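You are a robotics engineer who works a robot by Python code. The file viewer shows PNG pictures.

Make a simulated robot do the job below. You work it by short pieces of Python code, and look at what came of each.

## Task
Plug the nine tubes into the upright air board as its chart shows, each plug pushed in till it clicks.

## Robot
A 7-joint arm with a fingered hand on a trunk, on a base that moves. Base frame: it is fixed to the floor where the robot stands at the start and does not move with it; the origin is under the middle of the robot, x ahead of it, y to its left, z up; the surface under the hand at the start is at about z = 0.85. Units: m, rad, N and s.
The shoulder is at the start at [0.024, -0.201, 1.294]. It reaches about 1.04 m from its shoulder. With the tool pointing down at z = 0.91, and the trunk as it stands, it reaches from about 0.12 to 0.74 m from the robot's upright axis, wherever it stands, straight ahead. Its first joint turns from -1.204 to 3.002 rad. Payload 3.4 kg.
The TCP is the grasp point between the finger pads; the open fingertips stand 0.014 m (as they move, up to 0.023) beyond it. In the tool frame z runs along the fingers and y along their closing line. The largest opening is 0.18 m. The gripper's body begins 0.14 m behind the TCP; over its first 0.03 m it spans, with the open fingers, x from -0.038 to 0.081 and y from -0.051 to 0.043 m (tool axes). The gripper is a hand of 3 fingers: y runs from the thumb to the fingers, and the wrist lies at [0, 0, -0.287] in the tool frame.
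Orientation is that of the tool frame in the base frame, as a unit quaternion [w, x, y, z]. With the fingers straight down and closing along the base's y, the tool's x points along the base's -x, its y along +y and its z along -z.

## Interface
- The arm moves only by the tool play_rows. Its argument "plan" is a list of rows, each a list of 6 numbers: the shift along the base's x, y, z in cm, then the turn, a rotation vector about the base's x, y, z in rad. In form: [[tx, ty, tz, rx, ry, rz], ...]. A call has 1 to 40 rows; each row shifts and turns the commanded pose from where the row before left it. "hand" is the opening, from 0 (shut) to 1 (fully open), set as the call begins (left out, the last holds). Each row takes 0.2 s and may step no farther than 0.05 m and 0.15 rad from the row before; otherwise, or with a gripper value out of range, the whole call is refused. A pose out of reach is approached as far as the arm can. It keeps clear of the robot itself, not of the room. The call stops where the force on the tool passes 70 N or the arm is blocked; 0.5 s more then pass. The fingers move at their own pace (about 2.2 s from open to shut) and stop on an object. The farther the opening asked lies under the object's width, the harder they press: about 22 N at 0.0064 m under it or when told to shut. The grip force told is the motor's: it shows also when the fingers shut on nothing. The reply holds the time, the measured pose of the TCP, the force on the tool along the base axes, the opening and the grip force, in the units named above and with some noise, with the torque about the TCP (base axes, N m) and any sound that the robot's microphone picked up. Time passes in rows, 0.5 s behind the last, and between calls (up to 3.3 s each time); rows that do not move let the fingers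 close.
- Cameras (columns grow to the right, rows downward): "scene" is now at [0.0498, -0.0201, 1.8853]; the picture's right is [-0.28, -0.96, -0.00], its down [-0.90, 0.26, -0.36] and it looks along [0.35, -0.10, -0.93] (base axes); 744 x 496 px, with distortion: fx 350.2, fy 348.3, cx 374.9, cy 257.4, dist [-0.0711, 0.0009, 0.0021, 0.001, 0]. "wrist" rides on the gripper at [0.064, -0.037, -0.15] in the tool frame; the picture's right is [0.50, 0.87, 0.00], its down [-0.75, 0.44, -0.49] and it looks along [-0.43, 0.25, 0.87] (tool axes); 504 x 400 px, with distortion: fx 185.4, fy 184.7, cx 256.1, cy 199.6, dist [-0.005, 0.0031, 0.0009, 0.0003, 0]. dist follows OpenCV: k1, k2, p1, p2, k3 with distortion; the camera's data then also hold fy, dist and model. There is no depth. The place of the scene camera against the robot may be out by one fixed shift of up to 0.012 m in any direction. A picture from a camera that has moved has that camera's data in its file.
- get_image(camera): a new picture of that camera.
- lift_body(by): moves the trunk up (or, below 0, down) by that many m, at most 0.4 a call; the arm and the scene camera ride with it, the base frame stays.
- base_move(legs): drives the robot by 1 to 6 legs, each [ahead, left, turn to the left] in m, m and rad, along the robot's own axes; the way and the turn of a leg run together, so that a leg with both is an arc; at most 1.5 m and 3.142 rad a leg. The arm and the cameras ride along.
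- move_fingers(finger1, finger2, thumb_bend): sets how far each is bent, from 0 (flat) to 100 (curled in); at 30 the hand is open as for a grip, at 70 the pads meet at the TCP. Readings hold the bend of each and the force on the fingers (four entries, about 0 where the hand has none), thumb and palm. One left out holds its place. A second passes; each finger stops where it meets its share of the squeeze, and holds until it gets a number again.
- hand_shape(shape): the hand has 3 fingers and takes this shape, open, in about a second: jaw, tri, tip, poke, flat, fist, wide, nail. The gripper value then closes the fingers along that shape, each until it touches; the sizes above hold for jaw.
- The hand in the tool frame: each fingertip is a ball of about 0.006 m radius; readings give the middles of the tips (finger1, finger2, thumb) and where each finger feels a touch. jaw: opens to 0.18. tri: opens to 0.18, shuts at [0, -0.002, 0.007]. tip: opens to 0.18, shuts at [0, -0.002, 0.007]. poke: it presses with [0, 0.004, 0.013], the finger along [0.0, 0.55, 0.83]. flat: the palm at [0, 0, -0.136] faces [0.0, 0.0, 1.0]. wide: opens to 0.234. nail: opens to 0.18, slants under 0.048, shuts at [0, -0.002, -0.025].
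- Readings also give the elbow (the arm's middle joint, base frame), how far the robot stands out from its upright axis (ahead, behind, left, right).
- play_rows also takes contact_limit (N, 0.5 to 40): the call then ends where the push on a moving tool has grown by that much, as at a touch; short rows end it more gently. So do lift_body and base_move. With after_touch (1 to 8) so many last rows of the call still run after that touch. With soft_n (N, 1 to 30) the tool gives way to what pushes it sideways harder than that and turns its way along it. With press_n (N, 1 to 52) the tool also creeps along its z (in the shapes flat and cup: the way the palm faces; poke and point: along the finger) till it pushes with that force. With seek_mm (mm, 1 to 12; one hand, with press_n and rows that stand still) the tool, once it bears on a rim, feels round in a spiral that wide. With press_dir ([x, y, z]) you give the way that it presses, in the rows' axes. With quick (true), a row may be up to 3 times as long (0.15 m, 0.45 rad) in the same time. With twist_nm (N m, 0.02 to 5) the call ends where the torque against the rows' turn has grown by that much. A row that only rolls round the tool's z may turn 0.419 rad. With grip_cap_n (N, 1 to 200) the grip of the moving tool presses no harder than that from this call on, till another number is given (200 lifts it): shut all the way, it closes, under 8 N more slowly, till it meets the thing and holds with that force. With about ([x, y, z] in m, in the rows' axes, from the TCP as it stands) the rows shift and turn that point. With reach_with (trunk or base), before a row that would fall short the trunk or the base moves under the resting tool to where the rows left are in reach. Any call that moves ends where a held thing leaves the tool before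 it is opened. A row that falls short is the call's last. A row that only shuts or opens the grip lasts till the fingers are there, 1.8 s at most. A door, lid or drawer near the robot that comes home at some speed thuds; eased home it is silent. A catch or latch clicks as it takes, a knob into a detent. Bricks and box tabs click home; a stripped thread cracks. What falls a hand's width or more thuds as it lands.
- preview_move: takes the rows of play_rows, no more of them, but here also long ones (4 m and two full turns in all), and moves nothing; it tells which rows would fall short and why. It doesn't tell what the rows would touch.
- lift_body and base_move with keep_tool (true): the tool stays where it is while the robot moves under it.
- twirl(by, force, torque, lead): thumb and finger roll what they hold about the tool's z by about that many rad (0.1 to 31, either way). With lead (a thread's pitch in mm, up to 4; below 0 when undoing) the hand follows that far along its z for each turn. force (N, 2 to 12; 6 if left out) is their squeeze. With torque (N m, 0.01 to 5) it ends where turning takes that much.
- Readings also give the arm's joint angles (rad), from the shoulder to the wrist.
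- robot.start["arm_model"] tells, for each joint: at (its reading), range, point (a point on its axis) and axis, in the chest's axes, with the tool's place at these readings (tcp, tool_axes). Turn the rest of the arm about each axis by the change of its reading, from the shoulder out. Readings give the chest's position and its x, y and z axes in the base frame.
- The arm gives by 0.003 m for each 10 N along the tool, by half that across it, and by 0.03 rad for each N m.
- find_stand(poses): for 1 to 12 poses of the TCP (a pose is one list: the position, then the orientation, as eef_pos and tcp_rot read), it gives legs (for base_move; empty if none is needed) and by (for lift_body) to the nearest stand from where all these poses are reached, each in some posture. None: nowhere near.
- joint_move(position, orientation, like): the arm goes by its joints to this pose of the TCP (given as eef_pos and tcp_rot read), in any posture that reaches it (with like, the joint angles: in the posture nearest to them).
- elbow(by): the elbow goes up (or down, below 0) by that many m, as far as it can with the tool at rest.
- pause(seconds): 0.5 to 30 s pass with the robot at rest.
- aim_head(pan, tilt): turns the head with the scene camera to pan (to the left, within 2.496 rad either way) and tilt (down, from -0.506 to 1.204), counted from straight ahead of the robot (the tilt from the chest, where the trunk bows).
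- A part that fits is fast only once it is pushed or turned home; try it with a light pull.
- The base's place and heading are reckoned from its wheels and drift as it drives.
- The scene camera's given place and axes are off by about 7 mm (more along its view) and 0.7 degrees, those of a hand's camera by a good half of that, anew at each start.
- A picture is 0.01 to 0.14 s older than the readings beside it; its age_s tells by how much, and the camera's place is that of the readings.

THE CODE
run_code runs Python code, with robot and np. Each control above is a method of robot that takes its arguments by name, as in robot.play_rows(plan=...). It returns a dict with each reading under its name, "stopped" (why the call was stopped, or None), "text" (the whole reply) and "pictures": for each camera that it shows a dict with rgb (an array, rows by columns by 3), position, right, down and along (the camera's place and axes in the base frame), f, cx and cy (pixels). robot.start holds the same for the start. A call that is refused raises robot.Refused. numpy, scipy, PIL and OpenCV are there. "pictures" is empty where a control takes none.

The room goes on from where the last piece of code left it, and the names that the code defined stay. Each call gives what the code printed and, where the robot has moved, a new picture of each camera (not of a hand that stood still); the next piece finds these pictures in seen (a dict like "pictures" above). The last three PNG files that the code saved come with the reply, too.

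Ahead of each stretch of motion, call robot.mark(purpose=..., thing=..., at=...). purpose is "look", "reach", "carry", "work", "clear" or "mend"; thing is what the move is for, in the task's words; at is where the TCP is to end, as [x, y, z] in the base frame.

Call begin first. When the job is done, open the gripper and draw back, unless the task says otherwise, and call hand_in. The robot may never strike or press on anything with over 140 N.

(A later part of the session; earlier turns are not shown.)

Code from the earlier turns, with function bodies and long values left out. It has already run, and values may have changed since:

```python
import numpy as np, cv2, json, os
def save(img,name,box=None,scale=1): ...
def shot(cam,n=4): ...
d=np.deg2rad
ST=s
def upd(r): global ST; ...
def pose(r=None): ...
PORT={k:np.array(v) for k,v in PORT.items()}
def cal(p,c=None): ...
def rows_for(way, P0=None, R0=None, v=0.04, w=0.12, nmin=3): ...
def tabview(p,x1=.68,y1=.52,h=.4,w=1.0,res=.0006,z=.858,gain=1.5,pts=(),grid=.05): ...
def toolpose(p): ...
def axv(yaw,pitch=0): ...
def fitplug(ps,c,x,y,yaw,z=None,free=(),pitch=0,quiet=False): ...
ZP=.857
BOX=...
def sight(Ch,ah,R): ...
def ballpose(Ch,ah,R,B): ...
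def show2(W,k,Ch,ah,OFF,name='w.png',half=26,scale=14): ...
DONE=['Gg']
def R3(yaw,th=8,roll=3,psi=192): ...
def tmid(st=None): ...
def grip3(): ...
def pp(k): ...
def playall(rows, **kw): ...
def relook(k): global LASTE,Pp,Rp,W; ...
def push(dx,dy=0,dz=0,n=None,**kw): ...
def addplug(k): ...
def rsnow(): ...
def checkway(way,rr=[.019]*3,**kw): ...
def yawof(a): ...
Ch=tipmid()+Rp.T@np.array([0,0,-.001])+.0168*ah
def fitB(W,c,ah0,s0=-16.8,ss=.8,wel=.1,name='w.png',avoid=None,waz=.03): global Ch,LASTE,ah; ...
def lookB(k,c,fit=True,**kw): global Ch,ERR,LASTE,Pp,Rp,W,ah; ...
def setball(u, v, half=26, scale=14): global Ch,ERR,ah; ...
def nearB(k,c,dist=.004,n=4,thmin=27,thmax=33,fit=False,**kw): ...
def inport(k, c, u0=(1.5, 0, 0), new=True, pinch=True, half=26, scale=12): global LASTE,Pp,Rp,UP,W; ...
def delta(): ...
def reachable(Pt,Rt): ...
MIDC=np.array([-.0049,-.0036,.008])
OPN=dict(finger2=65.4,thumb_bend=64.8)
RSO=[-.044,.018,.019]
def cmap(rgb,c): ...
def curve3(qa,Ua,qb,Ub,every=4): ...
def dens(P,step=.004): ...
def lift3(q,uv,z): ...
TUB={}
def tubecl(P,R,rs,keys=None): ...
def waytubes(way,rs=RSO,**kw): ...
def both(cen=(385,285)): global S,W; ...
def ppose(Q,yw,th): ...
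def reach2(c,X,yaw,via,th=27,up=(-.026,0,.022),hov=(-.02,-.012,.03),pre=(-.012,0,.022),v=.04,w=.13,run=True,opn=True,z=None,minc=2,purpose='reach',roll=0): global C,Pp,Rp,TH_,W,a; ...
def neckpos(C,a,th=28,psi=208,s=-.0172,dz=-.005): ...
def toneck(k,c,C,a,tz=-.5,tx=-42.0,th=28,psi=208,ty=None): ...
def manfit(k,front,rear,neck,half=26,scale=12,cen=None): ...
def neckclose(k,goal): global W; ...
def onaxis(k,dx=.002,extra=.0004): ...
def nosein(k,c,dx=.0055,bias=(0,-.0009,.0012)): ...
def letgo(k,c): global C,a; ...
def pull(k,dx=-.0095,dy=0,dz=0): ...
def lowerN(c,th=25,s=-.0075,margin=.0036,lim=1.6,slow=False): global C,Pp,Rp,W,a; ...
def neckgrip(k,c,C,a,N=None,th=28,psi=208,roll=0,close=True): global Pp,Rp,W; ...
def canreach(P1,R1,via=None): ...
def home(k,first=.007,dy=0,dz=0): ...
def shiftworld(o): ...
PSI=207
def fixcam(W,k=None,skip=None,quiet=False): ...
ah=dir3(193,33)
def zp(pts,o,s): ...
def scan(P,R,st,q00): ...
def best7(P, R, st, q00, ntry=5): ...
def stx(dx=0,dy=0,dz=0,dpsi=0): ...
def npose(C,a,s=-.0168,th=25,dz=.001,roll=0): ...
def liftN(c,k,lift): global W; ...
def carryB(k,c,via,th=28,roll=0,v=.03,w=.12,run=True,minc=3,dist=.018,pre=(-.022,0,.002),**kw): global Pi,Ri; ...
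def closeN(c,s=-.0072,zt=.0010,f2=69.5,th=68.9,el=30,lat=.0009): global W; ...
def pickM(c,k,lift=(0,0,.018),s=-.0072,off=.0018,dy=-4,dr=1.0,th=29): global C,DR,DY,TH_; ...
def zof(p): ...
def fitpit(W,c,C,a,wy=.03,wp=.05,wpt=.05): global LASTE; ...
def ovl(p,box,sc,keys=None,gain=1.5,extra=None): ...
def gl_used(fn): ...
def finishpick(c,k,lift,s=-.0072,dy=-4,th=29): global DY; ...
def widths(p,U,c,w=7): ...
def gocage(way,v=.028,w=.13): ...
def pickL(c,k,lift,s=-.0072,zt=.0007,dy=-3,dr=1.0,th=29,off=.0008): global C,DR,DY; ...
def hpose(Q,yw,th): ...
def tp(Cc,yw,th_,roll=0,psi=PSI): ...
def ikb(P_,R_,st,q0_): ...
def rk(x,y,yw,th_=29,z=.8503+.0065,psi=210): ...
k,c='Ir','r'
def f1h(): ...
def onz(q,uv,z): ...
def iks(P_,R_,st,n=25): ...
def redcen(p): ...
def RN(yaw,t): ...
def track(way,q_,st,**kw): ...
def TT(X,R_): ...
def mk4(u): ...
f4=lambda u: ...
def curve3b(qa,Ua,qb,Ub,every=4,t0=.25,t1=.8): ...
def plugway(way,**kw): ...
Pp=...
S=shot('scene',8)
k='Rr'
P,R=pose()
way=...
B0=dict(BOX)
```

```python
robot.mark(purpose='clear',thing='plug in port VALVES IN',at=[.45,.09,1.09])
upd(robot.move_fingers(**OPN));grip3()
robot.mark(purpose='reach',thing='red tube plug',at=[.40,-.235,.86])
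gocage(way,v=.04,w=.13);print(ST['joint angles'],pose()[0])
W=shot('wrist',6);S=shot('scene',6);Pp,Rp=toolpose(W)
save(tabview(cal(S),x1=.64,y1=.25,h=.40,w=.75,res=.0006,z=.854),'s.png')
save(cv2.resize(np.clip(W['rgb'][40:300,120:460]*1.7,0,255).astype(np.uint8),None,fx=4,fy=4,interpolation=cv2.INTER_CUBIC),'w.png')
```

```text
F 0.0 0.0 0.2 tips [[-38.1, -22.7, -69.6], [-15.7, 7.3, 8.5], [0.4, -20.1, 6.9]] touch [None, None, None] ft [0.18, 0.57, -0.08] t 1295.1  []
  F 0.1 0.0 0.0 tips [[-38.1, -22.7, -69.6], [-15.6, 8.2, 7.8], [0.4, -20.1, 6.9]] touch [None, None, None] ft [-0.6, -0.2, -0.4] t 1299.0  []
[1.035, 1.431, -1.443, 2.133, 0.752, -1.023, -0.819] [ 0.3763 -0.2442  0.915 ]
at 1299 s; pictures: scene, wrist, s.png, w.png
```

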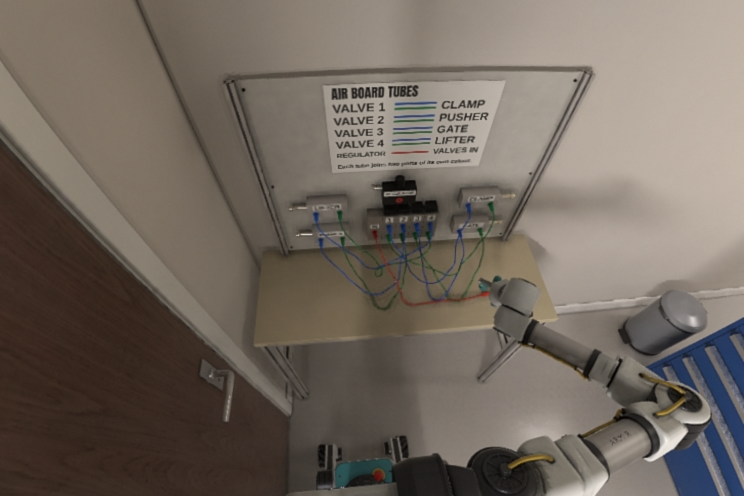

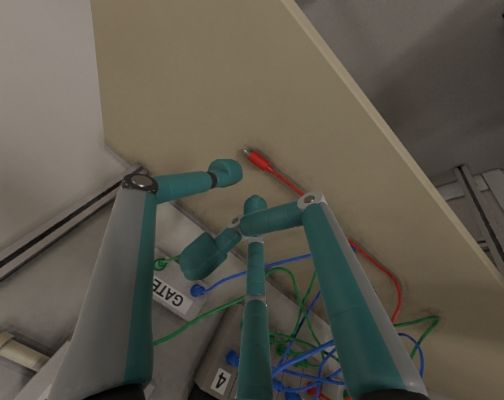

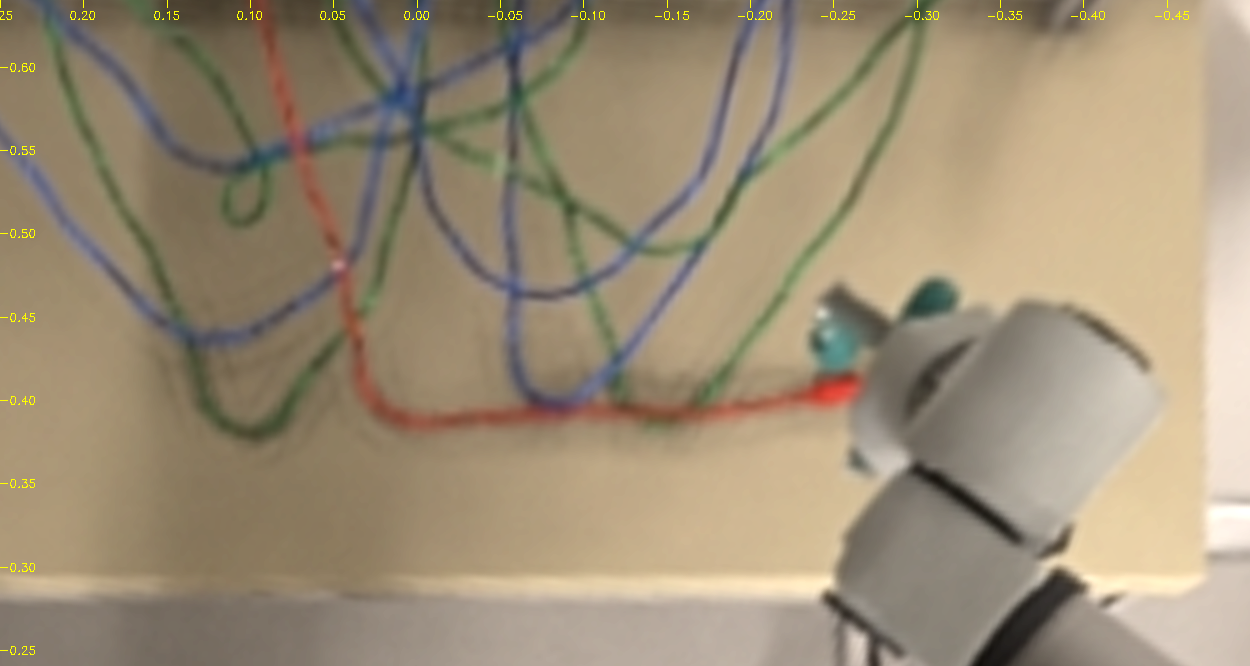

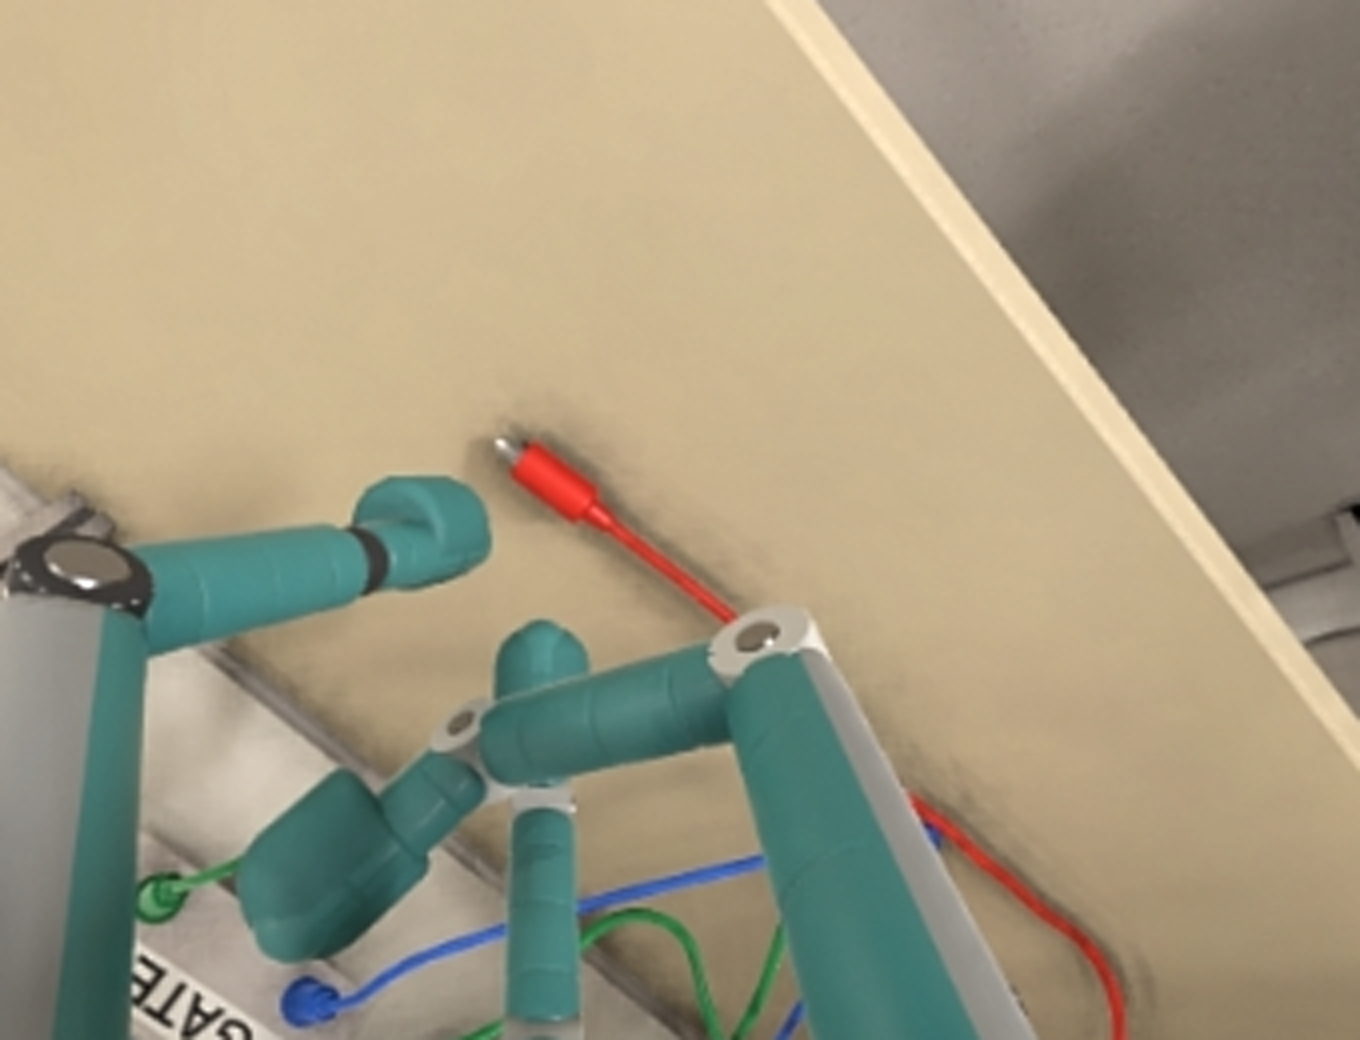

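```python
C,a=fitplug([W],c,.404,-.25,-80,free=('pitch',));C,a=fitplug([W],c,C[0],C[1],yawof(a));Cb_,ab_=C.copy(),a.copy()
Cs,as_=fitplug([S],c,.404,-.25,-80)
RD_=TUB.pop('RD')
for dx_,dy_,yw in ((0,0,yawof(a)),(-.03,0,yawof(a)-10),(-.05,0,yawof(a)-15),(-.06,0,yawof(a)-20)):
  for DY_ in (-3,8):
    R_=R3(yw+DY_,29,1,PSI);P_=C+[dx_,dy_,0]-.007*axv(yw)-R_@MIDC
    print(dx_,round(yw),DY_,{k_:v_ for k_,v_ in tubecl(P_,R_,RSO).items() if v_[0]<30},reachable(P_,R_)[:30])
```

```text
plug {'x': 399.6, 'y': -254.0, 'yaw': -87.4, 'pitch': 8.8} rms 0.082 543
plug {'x': 399.6, 'y': -254.1, 'yaw': -79.9} rms 0.087 548
plug {'x': 404.2, 'y': -249.4, 'yaw': -79.3} rms 0.068 121
0 -80 -3 {'G1r': (5.1, 34), 'RB': (17.4, 73)} every row is in reach
0 -80 8 {'G1r': (5.0, 33)} every row is in reach
-0.03 -90 -3 {'G1r': (23.3, 13), 'RB': (23.1, 69)} every row is in reach
-0.03 -90 8 {'G1r': (27.0, 33)} every row is in reach
-0.05 -95 -3 {} every row is in reach
-0.05 -95 8 {} every row is in reach
-0.06 -100 -3 {} every row is in reach
-0.06 -100 8 {} every row is in reach
at 1299 s; pictures: scene, wrist
```

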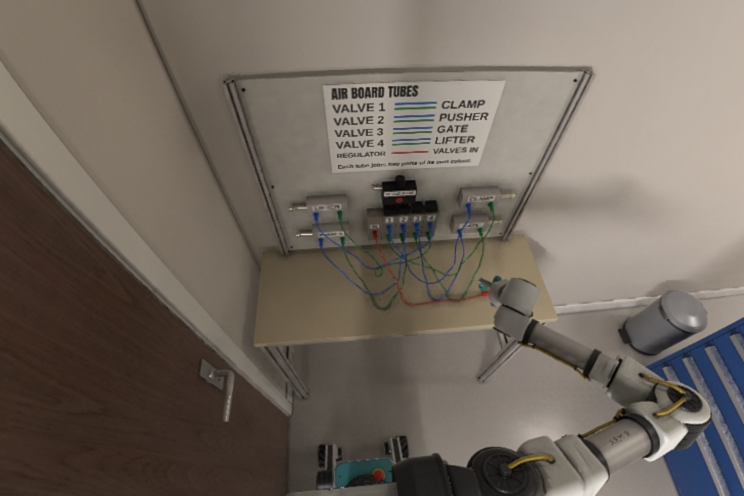

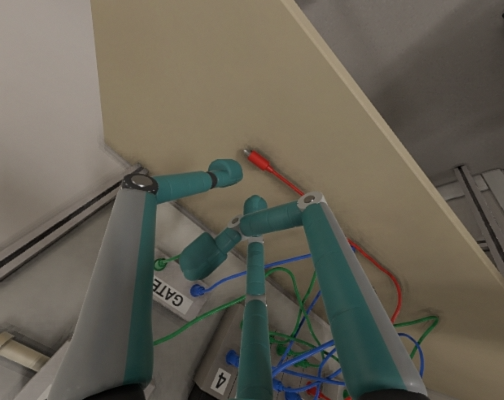

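```python
reach2(c,(.401,-.253),-80,[],th=29,hov=(-.020,-.008,.026),pre=None,up=None,v=.03,opn=False,run=False)
reach2(c,(.401,-.253),-80,[],th=29,hov=(-.020,-.008,.026),pre=None,up=None,v=.03,opn=False)
```

```text
way: 11 rows, least clearance tGb 72.6 #34 at row 10 | every row is in reach
  tubes {'G1r': (18.3, 29, 10)}
  at hover tGb 72.6 #34 at pick tGg 63.0 #34 {'G1r': (2.3, 33), 'RB': (18.4, 73)}
NOT RUN
  way: 11 rows, least clearance tGb 72.6 #34 at row 10 | every row is in reach
  tubes {'G1r': (18.3, 29, 10)}
  at hover tGb 72.6 #34 at pick tGg 63.0 #34 {'G1r': (2.3, 33), 'RB': (18.4, 73)}
  F 0.0 0.0 0.1 tips [[-38.1, -22.7, -69.6], [-15.6, 8.2, 7.8], [0.4, -20.1, 6.9]] touch [None, None, None] ft [0.3, -0.8, 0.0] t 1301.7  []
[1.131, 0.977, -1.44, 1.84, 0.874, -1.731, 0.229]
lying [ 398.  -252.1  -80.3] n 78 rms 0.46
at 1302 s; pictures: scene, wrist, w.png
```

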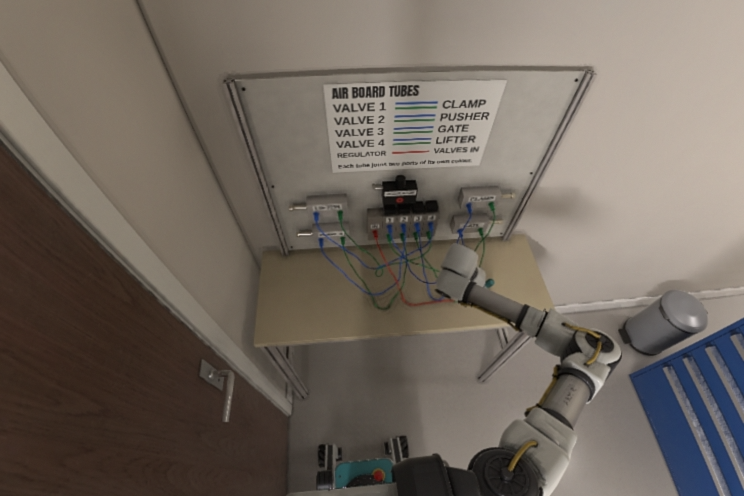

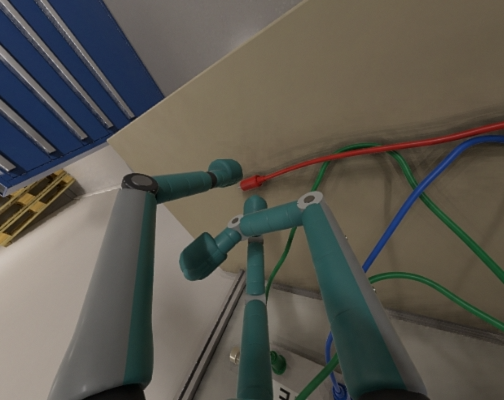

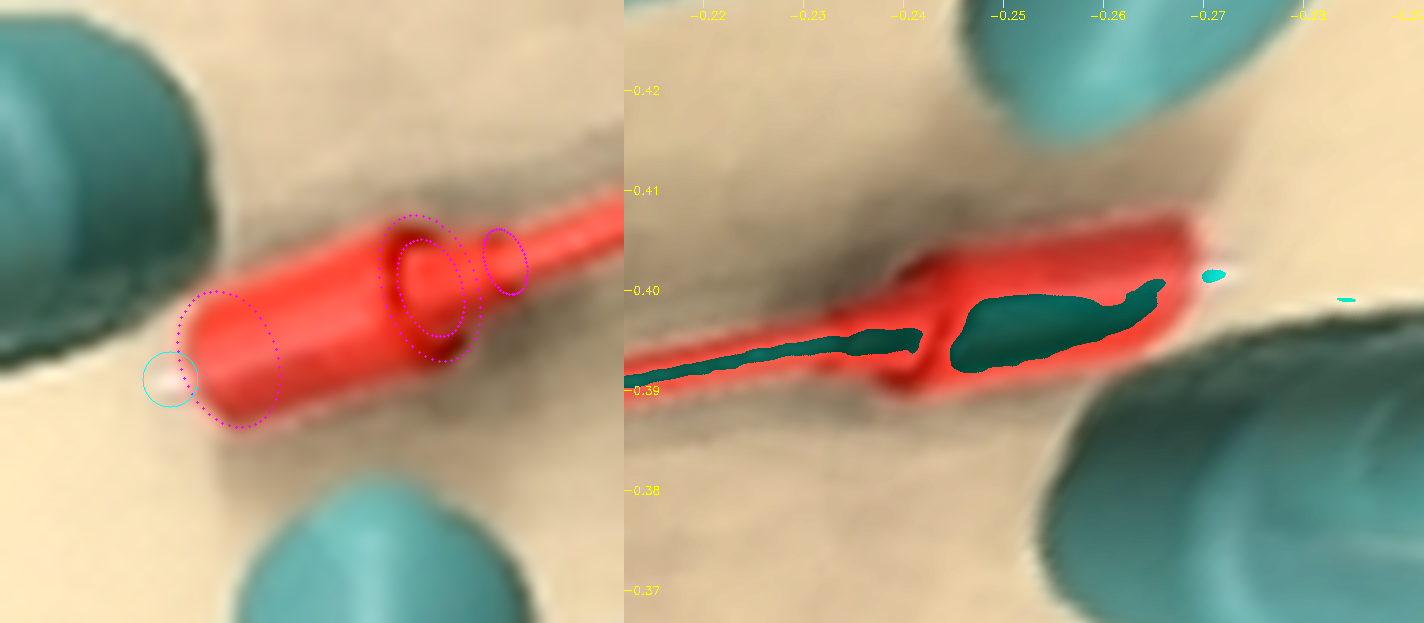

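```python
for pt in (0,-3,-6,-9,-12):
    print(pt,end=' ');fitplug([W],c,C[0],C[1],yawof(a),z=ZP+.0105*np.sin(d(-pt)),pitch=pt)
```

```text
0 plug {'x': 398.1, 'y': -251.4, 'yaw': -80.7} rms 0.06 515
-3 plug {'x': 397.7, 'y': -251.0, 'yaw': -79.5} rms 0.063 500
-6 plug {'x': 397.4, 'y': -250.7, 'yaw': -78.4} rms 0.07 488
-9 plug {'x': 397.1, 'y': -250.4, 'yaw': -77.2} rms 0.08 470
-12 plug {'x': 396.8, 'y': -250.2, 'yaw': -75.9} rms 0.095 455
at 1302 s; pictures: none, as the robot has not moved
```

```python
import inspect
print(k,c,DONE)
print('C',C,'a',a)
from PIL import Image
im=robot.get_image(camera='wrist')['pictures']['wrist']['rgb']
Image.fromarray(im).resize((1008,800),Image.LANCZOS).save('w.png')
im=robot.get_image(camera='scene')['pictures']['scene']['rgb']
Image.fromarray(im).resize((1488,992),Image.LANCZOS).save('s.png')
```

```text
Rr r ['Gg', '3g', '2g', 'Pg', 'Gb', '3b', 'Lg', '4g', 'Pb', 'Cg', '1g', '1b', 'Cb', '2b', '4b', 'Lb', 'Ir']
C [ 0.398  -0.2521  0.857 ] a [ 0.1688 -0.9856  0.    ]
at 1302 s; pictures: w.png, s.png
```

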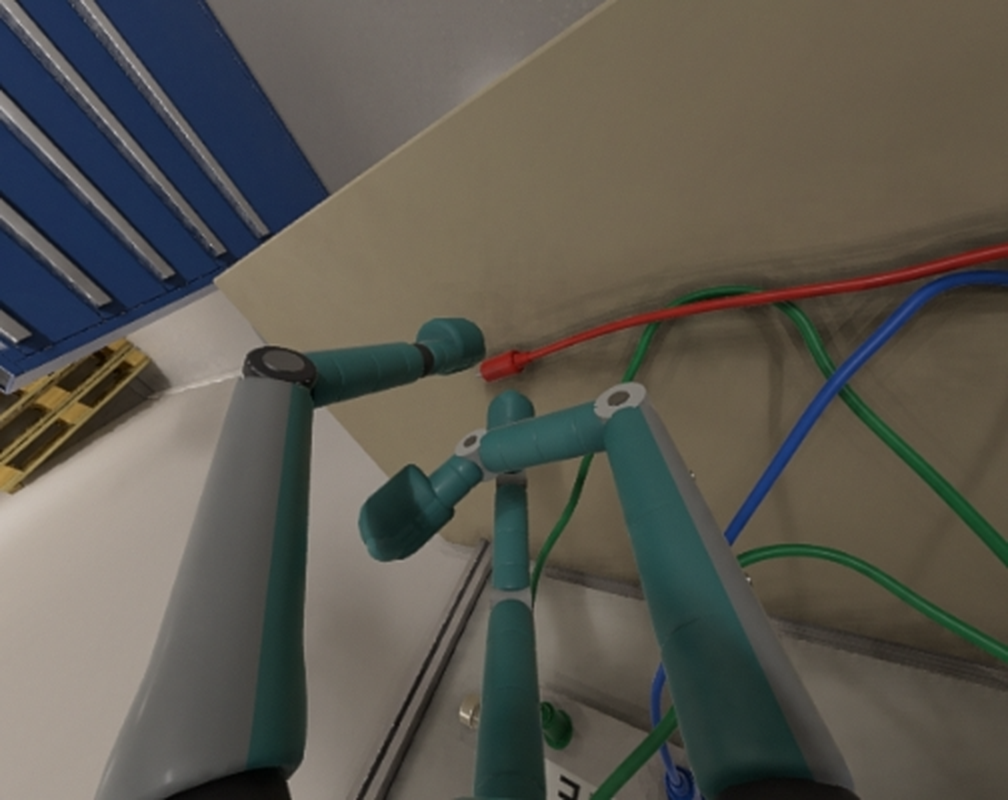

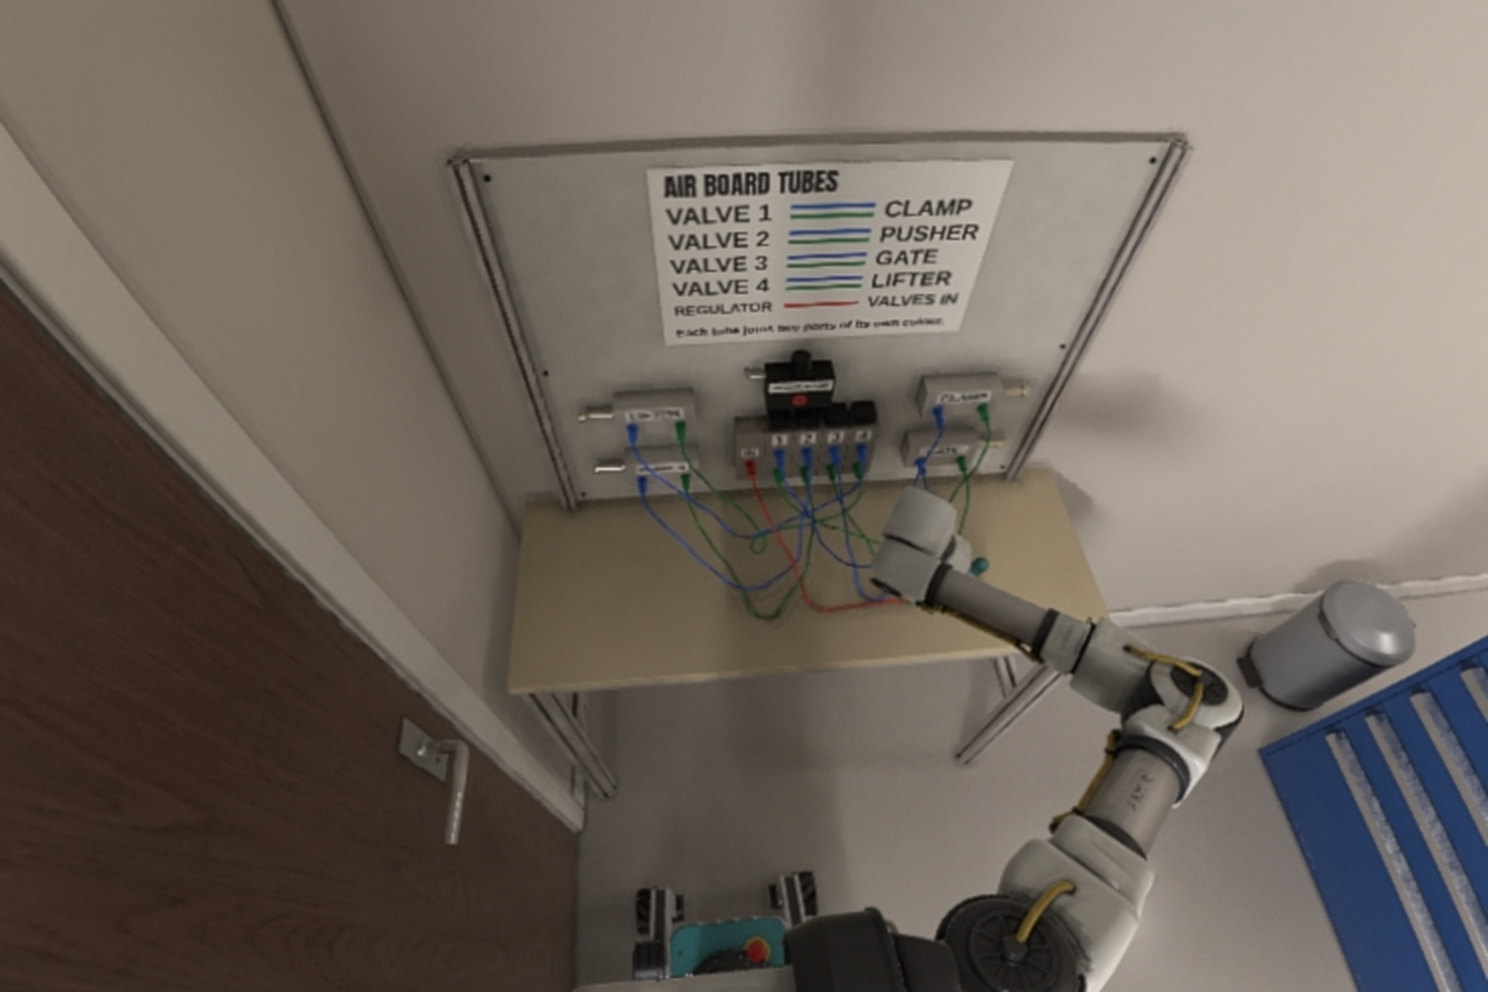

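```python
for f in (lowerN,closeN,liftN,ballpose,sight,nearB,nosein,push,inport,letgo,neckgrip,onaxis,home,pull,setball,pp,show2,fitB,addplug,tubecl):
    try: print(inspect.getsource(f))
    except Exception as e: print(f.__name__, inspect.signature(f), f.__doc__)
print(pose())
```

```text
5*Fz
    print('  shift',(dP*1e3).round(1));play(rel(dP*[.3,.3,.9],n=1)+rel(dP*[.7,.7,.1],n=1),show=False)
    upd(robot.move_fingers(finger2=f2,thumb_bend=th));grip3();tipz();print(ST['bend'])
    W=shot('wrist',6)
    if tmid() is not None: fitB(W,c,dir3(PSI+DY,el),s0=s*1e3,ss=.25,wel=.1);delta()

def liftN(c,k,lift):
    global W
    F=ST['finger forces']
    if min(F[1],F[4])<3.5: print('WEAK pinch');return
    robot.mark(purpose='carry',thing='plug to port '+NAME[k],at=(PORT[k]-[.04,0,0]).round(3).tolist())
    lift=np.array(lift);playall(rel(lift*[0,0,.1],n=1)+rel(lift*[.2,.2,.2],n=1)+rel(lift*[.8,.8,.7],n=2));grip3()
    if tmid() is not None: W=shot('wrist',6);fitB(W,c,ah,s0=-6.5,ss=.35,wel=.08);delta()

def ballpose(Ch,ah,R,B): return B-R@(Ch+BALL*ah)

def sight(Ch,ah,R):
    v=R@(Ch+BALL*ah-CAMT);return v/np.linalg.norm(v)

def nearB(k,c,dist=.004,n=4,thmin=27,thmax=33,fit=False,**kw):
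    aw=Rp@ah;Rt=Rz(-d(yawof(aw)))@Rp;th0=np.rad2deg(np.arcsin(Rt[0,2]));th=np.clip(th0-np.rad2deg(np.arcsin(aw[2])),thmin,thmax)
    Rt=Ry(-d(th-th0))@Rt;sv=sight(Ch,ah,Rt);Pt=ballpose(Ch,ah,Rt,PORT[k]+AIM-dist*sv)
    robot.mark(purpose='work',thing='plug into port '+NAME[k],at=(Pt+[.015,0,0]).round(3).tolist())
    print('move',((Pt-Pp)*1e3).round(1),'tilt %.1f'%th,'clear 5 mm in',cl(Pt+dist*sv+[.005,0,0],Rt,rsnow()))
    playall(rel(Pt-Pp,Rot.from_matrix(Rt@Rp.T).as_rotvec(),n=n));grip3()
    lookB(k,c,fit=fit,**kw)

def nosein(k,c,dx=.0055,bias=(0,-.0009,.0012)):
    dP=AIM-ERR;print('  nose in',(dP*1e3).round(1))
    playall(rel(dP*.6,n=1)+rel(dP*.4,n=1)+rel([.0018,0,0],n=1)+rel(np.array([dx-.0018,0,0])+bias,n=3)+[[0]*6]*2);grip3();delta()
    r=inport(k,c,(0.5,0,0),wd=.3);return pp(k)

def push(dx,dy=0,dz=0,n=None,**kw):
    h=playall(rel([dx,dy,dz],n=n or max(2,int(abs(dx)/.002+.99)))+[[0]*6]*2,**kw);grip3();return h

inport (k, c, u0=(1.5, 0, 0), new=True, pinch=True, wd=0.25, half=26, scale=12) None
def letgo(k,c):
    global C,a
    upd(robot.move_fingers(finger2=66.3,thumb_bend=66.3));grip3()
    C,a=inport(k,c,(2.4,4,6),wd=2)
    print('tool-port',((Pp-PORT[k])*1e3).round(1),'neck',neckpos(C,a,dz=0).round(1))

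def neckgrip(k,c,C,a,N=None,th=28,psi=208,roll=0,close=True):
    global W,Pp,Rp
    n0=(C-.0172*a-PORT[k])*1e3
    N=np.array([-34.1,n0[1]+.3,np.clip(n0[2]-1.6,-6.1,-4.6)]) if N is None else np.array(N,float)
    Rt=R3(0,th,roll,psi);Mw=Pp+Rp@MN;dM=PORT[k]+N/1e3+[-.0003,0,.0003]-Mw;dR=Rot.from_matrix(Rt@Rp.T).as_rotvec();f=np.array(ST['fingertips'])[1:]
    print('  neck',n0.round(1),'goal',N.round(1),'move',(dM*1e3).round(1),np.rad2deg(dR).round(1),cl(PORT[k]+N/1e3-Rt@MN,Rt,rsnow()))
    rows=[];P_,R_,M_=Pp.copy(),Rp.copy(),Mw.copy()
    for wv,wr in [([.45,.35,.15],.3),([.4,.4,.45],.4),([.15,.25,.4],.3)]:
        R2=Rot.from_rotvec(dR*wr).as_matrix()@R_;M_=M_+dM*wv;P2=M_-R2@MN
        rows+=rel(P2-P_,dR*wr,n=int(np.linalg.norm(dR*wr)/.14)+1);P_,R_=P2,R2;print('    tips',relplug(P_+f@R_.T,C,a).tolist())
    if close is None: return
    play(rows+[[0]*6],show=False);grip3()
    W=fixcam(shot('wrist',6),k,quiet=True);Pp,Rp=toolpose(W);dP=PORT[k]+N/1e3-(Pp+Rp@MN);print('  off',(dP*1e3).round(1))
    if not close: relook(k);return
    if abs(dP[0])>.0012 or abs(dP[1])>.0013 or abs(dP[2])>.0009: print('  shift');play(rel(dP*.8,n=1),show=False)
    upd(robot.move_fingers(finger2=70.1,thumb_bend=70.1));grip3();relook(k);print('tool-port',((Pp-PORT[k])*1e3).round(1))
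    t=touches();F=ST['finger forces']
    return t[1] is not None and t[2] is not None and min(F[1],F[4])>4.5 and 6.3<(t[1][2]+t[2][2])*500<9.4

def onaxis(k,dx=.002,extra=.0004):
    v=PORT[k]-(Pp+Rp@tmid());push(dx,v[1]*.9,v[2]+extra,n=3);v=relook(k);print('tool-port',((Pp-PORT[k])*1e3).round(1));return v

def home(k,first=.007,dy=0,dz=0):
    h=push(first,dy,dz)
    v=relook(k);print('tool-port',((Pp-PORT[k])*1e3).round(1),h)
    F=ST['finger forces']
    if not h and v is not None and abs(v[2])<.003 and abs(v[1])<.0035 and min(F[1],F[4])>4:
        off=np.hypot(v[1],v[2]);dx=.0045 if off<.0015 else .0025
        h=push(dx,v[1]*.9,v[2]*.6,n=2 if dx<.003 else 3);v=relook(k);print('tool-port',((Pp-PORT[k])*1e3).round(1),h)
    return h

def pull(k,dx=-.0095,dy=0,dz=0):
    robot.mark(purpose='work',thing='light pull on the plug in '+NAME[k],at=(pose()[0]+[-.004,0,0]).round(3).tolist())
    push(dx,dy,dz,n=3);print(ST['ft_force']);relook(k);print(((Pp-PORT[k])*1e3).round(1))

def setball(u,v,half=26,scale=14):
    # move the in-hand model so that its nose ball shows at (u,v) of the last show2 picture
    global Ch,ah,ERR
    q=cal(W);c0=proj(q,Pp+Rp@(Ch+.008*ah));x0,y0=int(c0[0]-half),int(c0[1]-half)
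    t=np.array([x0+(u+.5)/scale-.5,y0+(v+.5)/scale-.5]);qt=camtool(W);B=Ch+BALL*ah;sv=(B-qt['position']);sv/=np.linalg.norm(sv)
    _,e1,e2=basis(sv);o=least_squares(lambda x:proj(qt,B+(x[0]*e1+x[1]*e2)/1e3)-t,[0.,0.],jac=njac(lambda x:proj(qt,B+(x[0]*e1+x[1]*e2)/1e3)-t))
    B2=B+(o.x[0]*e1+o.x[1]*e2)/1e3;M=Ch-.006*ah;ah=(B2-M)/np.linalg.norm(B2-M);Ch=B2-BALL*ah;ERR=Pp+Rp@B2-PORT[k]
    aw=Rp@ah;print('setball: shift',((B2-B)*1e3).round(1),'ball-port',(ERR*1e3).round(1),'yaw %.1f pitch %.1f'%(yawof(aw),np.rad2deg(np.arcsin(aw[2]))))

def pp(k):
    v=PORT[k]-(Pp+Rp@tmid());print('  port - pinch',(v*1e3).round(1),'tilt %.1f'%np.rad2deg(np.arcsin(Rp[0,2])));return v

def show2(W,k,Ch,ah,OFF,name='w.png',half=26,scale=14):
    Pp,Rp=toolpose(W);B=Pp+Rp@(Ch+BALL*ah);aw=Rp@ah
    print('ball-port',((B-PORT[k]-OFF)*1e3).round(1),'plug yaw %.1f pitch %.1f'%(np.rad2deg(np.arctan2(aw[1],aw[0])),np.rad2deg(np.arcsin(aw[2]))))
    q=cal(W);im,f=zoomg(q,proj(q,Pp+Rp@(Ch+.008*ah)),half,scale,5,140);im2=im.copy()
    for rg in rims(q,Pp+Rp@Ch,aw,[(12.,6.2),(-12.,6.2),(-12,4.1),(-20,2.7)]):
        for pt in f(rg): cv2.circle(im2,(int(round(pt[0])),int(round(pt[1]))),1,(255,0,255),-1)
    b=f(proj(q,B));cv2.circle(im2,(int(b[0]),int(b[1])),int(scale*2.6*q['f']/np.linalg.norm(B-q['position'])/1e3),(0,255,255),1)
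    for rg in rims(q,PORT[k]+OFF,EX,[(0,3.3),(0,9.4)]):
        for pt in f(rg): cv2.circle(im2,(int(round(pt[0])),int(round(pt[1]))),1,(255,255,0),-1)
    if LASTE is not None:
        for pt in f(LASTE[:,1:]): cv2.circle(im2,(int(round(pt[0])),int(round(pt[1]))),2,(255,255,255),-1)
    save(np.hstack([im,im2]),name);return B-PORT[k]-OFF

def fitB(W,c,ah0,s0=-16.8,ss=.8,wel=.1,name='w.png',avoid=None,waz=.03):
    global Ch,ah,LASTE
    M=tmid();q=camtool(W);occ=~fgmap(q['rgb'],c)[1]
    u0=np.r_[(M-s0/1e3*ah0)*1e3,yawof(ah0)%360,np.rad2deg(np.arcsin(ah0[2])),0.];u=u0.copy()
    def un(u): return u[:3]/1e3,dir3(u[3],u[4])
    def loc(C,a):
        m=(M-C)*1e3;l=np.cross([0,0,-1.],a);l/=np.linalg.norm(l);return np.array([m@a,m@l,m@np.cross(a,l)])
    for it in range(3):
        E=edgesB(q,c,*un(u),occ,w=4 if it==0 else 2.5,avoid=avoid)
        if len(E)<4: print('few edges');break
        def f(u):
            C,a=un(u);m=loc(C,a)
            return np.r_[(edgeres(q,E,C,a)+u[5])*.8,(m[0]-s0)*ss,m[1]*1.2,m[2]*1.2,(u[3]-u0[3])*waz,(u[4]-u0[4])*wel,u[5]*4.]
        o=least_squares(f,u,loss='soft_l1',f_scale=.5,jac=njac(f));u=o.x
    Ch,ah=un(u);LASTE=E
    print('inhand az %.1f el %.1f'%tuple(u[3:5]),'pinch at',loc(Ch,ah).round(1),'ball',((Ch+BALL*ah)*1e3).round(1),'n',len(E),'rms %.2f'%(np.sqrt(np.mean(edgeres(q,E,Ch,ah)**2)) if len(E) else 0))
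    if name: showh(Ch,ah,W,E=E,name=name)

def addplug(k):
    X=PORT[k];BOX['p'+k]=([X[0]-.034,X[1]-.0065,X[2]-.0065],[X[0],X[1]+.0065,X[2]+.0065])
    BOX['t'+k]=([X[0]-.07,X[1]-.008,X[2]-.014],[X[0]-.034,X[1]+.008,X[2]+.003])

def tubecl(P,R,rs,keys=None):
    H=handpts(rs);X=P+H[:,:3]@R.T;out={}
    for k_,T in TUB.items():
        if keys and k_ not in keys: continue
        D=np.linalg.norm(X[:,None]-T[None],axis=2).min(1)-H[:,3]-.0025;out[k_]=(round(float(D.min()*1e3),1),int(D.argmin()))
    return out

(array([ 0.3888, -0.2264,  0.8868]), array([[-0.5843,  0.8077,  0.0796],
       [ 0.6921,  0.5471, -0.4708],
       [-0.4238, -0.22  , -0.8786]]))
at 1302 s; pictures: none, as the robot has not moved
```

```python
ok=pickL(c,k,lift=(-.004,0,.016),zt=.0004);print(ok,ST['finger forces'])
```

```text
move [ 10.5 -11.  -22. ] [-0.1 -1.2 -3.1] tGg 63.6 #34
  F 0.0 0.1 1.0 tips [[-38.1, -22.7, -69.6], [-15.2, 10.3, 6.5], [-0.1, -19.8, 7.4]] touch [None, None, [4.0, -21.5, 14.9]] ft [-0.3, 1.1, 0.9] t 1305.2 stopped in row 9: the force on the tool changed by as much as was asked; the commanded pose now lies on the row's line, as far along as the tool got []
  tip heights (eef) [92.8  9.3  8.3]
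  touch z corr 2.3
lying [ 400.  -252.2  -80.3] n 79 rms 0.40
  tips rel plug [[-4.8, 16.7, 1.9], [-5.8, -16.9, 0.9]] closed mid [-7.4, -0.2, -0.9]
  shift [ 1.1 -0.   1.5]
  F 0.0 10.6 7.9 tips [[-38.1, -22.7, -69.6], [-8.6, 7.1, 8.7], [-0.1, -10.5, 7.3]] touch [None, [-6.7, 5.4, 9.8], [-2.1, -7.9, 7.5]] ft [0.1, -0.27, 2.28] t 1307.4  []
  tip heights (eef) [94.3  6.7  7.9]
[100.0, 68.0, 67.0]
inhand az 205.1 el 32.6 pinch at [-6.5  1.4  0.4] ball [-23.7 -11.8  23.2] n 37 rms 0.34
  contact offset: forward 0.2 down 0.6 | tips apart 19.6 touches apart 14.3
  F 0.1 8.4 7.8 tips [[-38.1, -22.7, -69.6], [-8.4, 7.7, 8.5], [-0.1, -10.5, 7.3]] touch [None, [-6.1, 4.3, 8.5], [-1.2, -6.9, 8.1]] ft [-0.5, -0.3, 0.4] t 1308.7  []
inhand az 197.7 el 35.0 pinch at [-6.2  1.3  0.4] ball [-23.3  -8.9  23.5] n 39 rms 0.28
  contact offset: forward -0.3 down 0.7 | tips apart 20.0 touches apart 12.2
True [0.1, 8.4, 0.1, 0.1, 7.8, 0.1]
at 1309 s; pictures: scene, wrist, w.png
```

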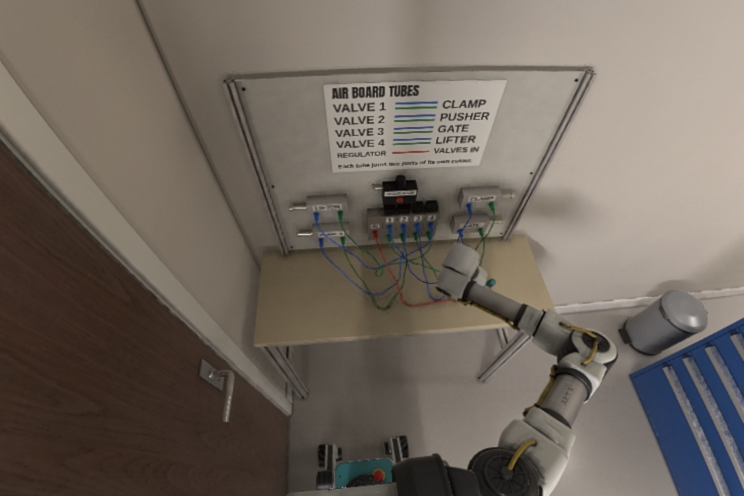

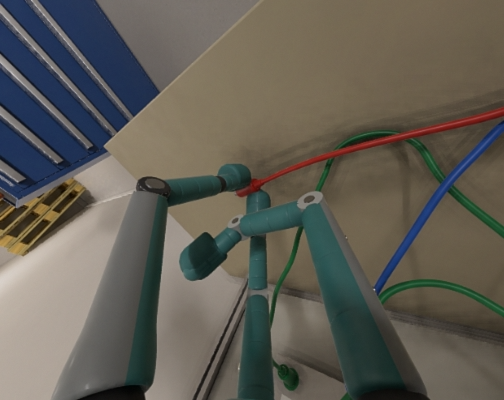

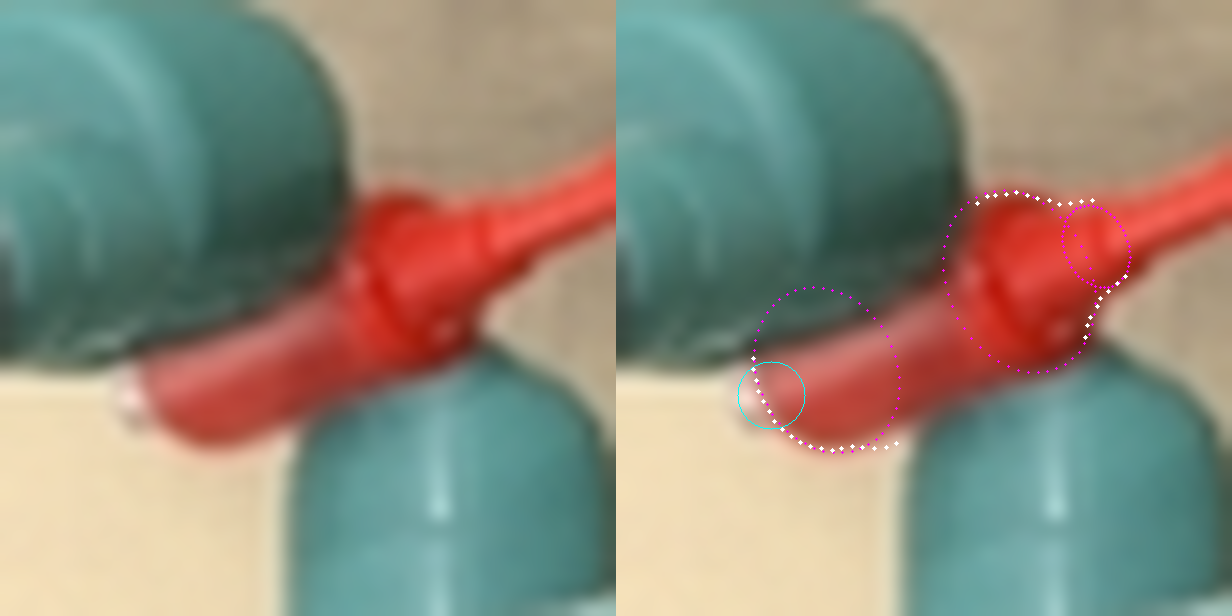

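```python
psi_=yawof(ah)%360;print('psi',psi_)
P_,R_=pose();aw=R_@ah;print(P_,'plug yaw',yawof(aw),'pitch',np.rad2deg(np.arcsin(aw[2])))
Ri=R3(0,30,0,psi_);sv=sight(Ch,ah,Ri);Pi=ballpose(Ch,ah,Ri,PORT[k]-.012*sv+[-.004,-.002,-.002]);print(Pi,(Ri@ah).round(3))
way=[((.372,-.222,.925),R3(-80,30,0,psi_)),((.34,-.175,.98),R3(-68,32,0,psi_)),((.335,-.08,1.08),R3(-45,33,0,psi_)),((.39,0,1.165),R3(-20,33,0,psi_)),((.475,.032,1.175),R3(-5,31,0,psi_)),(Pi,Ri)]
checkway(way,rr=rsnow(),v=.026,w=.12);waytubes(way,rs=rsnow(),v=.026,w=.12);plugway(way,v=.026,w=.12)
print('red tube length',np.linalg.norm(np.diff(RD_,axis=0),axis=1).sum());print(RD_[::max(1,len(RD_)//14)].round(3))
print(robot.pause.__doc__ if False else '')
```

```text
psi 197.71475701257145
[ 0.3951 -0.2352  0.8772] plug yaw -75.45094662835268 pitch -6.322970699115497
[0.5436 0.0371 1.1556] [ 0.996 -0.    -0.088]
  way: 24 rows, least clearance reg 28.7 #21 at row 23 | every row is in reach
  tubes {'G1r': (22.6, 31, 0), 'RB': (24.6, 66, 0)}
  plug to tubes {'G1r': (39.4, 0)}
red tube length 0.45801856531104185
[[ 0.556  0.113  0.999]
 [ 0.525  0.106  0.996]
 [ 0.496  0.094  0.988]
 [ 0.471  0.08   0.974]
 [ 0.45   0.066  0.955]
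 [ 0.428  0.055  0.934]
 [ 0.405  0.048  0.911]
 [ 0.386  0.036  0.891]
 [ 0.372  0.011  0.875]
 [ 0.374 -0.02   0.87 ]
 [ 0.378 -0.052  0.868]
 [ 0.382 -0.084  0.868]
 [ 0.385 -0.116  0.868]
 [ 0.387 -0.148  0.866]
 [ 0.389 -0.18   0.862]]
at 1309 s; pictures: scene, wrist
```

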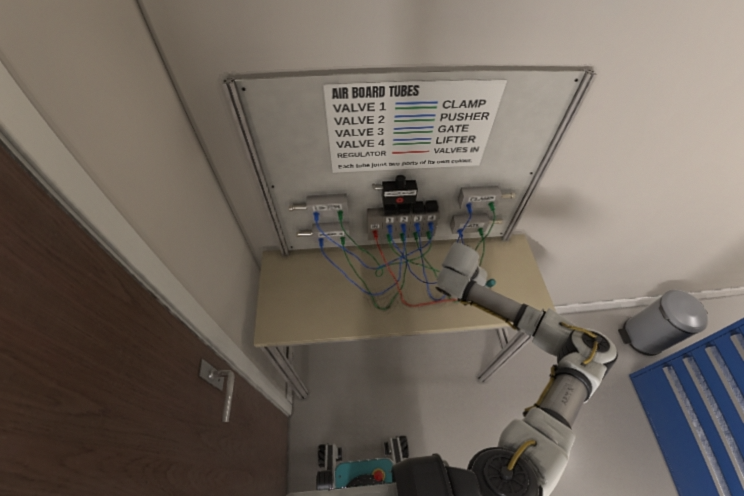

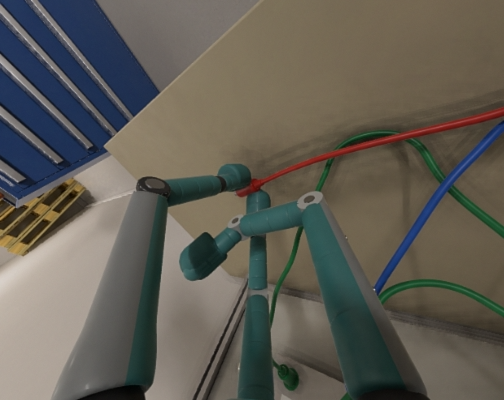

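```python
robot.mark(purpose='carry',thing='red plug to the REGULATOR port',at=Pi.round(3).tolist())
playall(rows_for(way,v=.026,w=.12));grip3()
if tmid() is not None: lookB(k,c,s0=-5.5,ss=.4,wel=.08,waz=.05);delta()
```

```text
F 0.0 8.2 7.9 tips [[-38.1, -22.7, -69.6], [-6.1, 8.1, 7.2], [-0.1, -10.5, 7.3]] touch [None, [-5.8, 4.0, 8.4], [-0.7, -7.3, 7.5]] ft [-0.3, 0.6, -0.2] t 1314.0  []
fixcam ['Ir', '2b', '3b', '4b'] [-0.56  1.41 -0.08  0.18  0.08  0.12] res px 0.26
inhand az 192.3 el 28.2 pinch at [-4.1  0.6  0.3] ball [-23.5  -6.7  19.5] n 17 rms 0.22
ball-port [-15.2  -3.3   8.6] plug yaw 4.9 pitch 1.8
  contact offset: forward 0.5 down 0.5 | tips apart 19.5 touches apart 12.4
at 1315 s; pictures: scene, wrist, w.png
```

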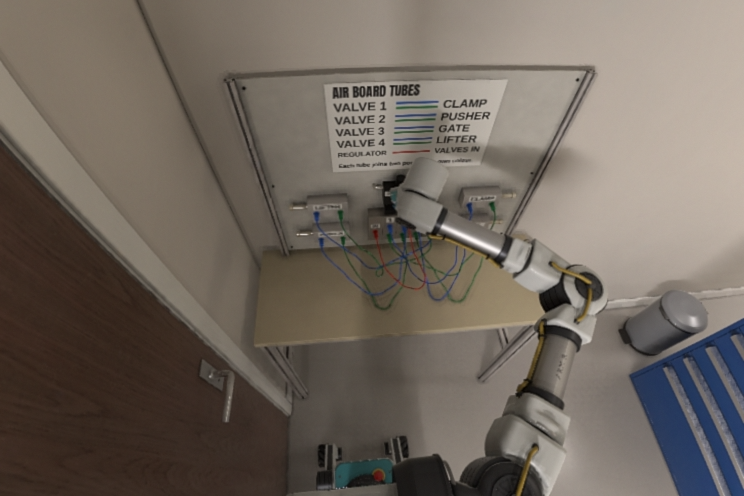

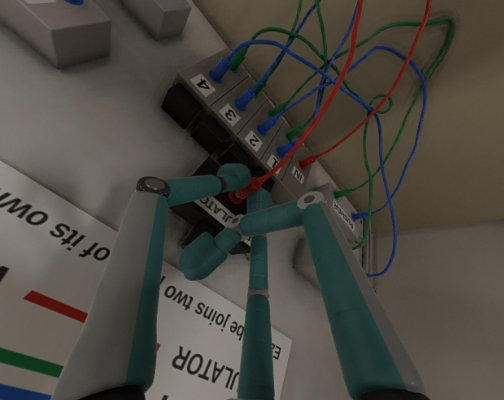

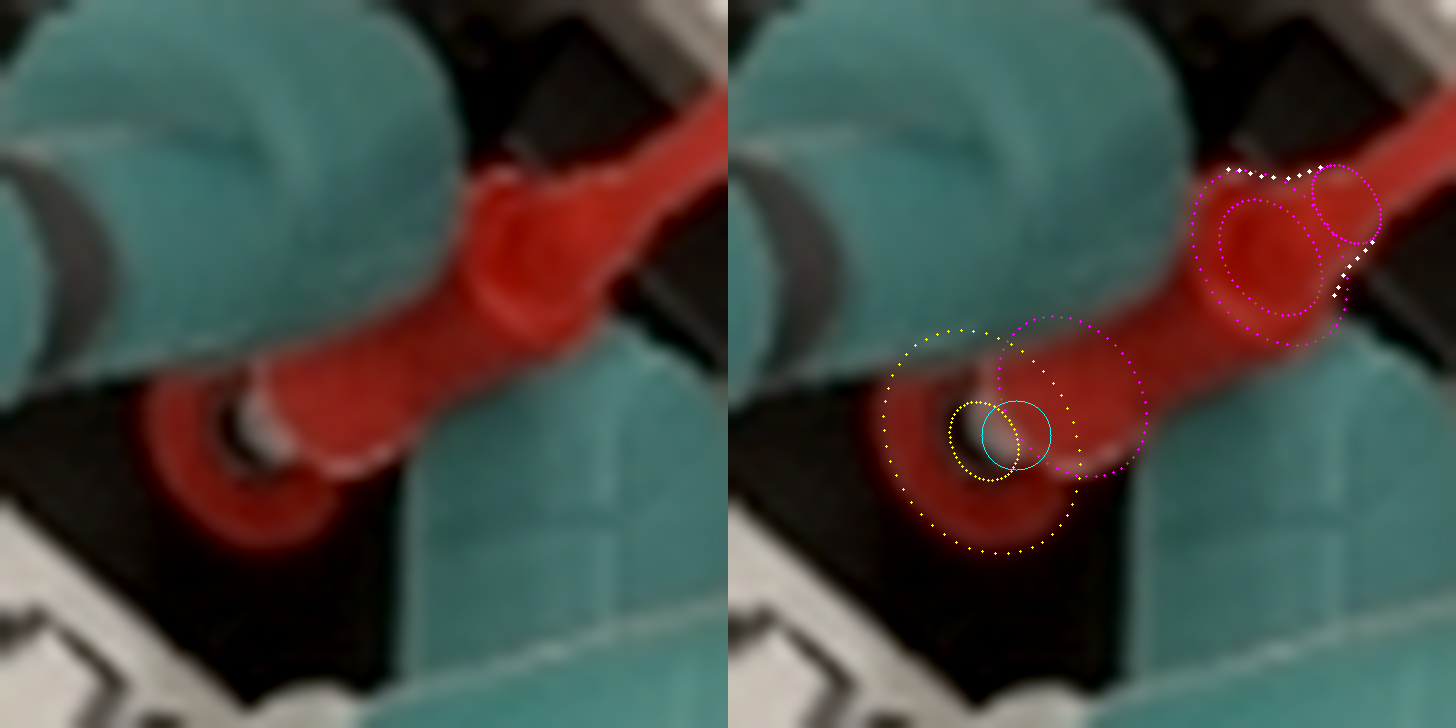

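```python
setball(274,428);nearB(k,c,thmin=27,thmax=33,n=4);pp(k);delta()
```

```text
setball: shift [-0.1 -1.2  0.2] ball-port [-14.7  -4.4   8.7] yaw 2.3 pitch 2.0
move [10.3  4.7 -5.2] tilt 28.1 clear 5 mm in reg 10.7 #21
  F 0.1 8.2 7.8 tips [[-38.1, -22.7, -69.6], [-6.1, 8.1, 7.2], [-0.1, -10.5, 7.3]] touch [None, [-5.0, 3.9, 8.6], [-1.1, -7.1, 8.7]] ft [-0.3, -0.4, 0.2] t 1316.4  []
fixcam ['Pg', 'Ir', '2b', '3b', '4b'] [-0.14  1.61  0.23  0.22 -0.    0.09] res px 0.29
ball-port [-5.  -0.5  2. ] plug yaw -0.1 pitch 0.2
  port - pinch [29.1 -0.2 -1.4] tilt 28.3
  contact offset: forward 0.7 down 1.2 | tips apart 19.5 touches apart 11.7
at 1316 s; pictures: scene, wrist, w.png
```

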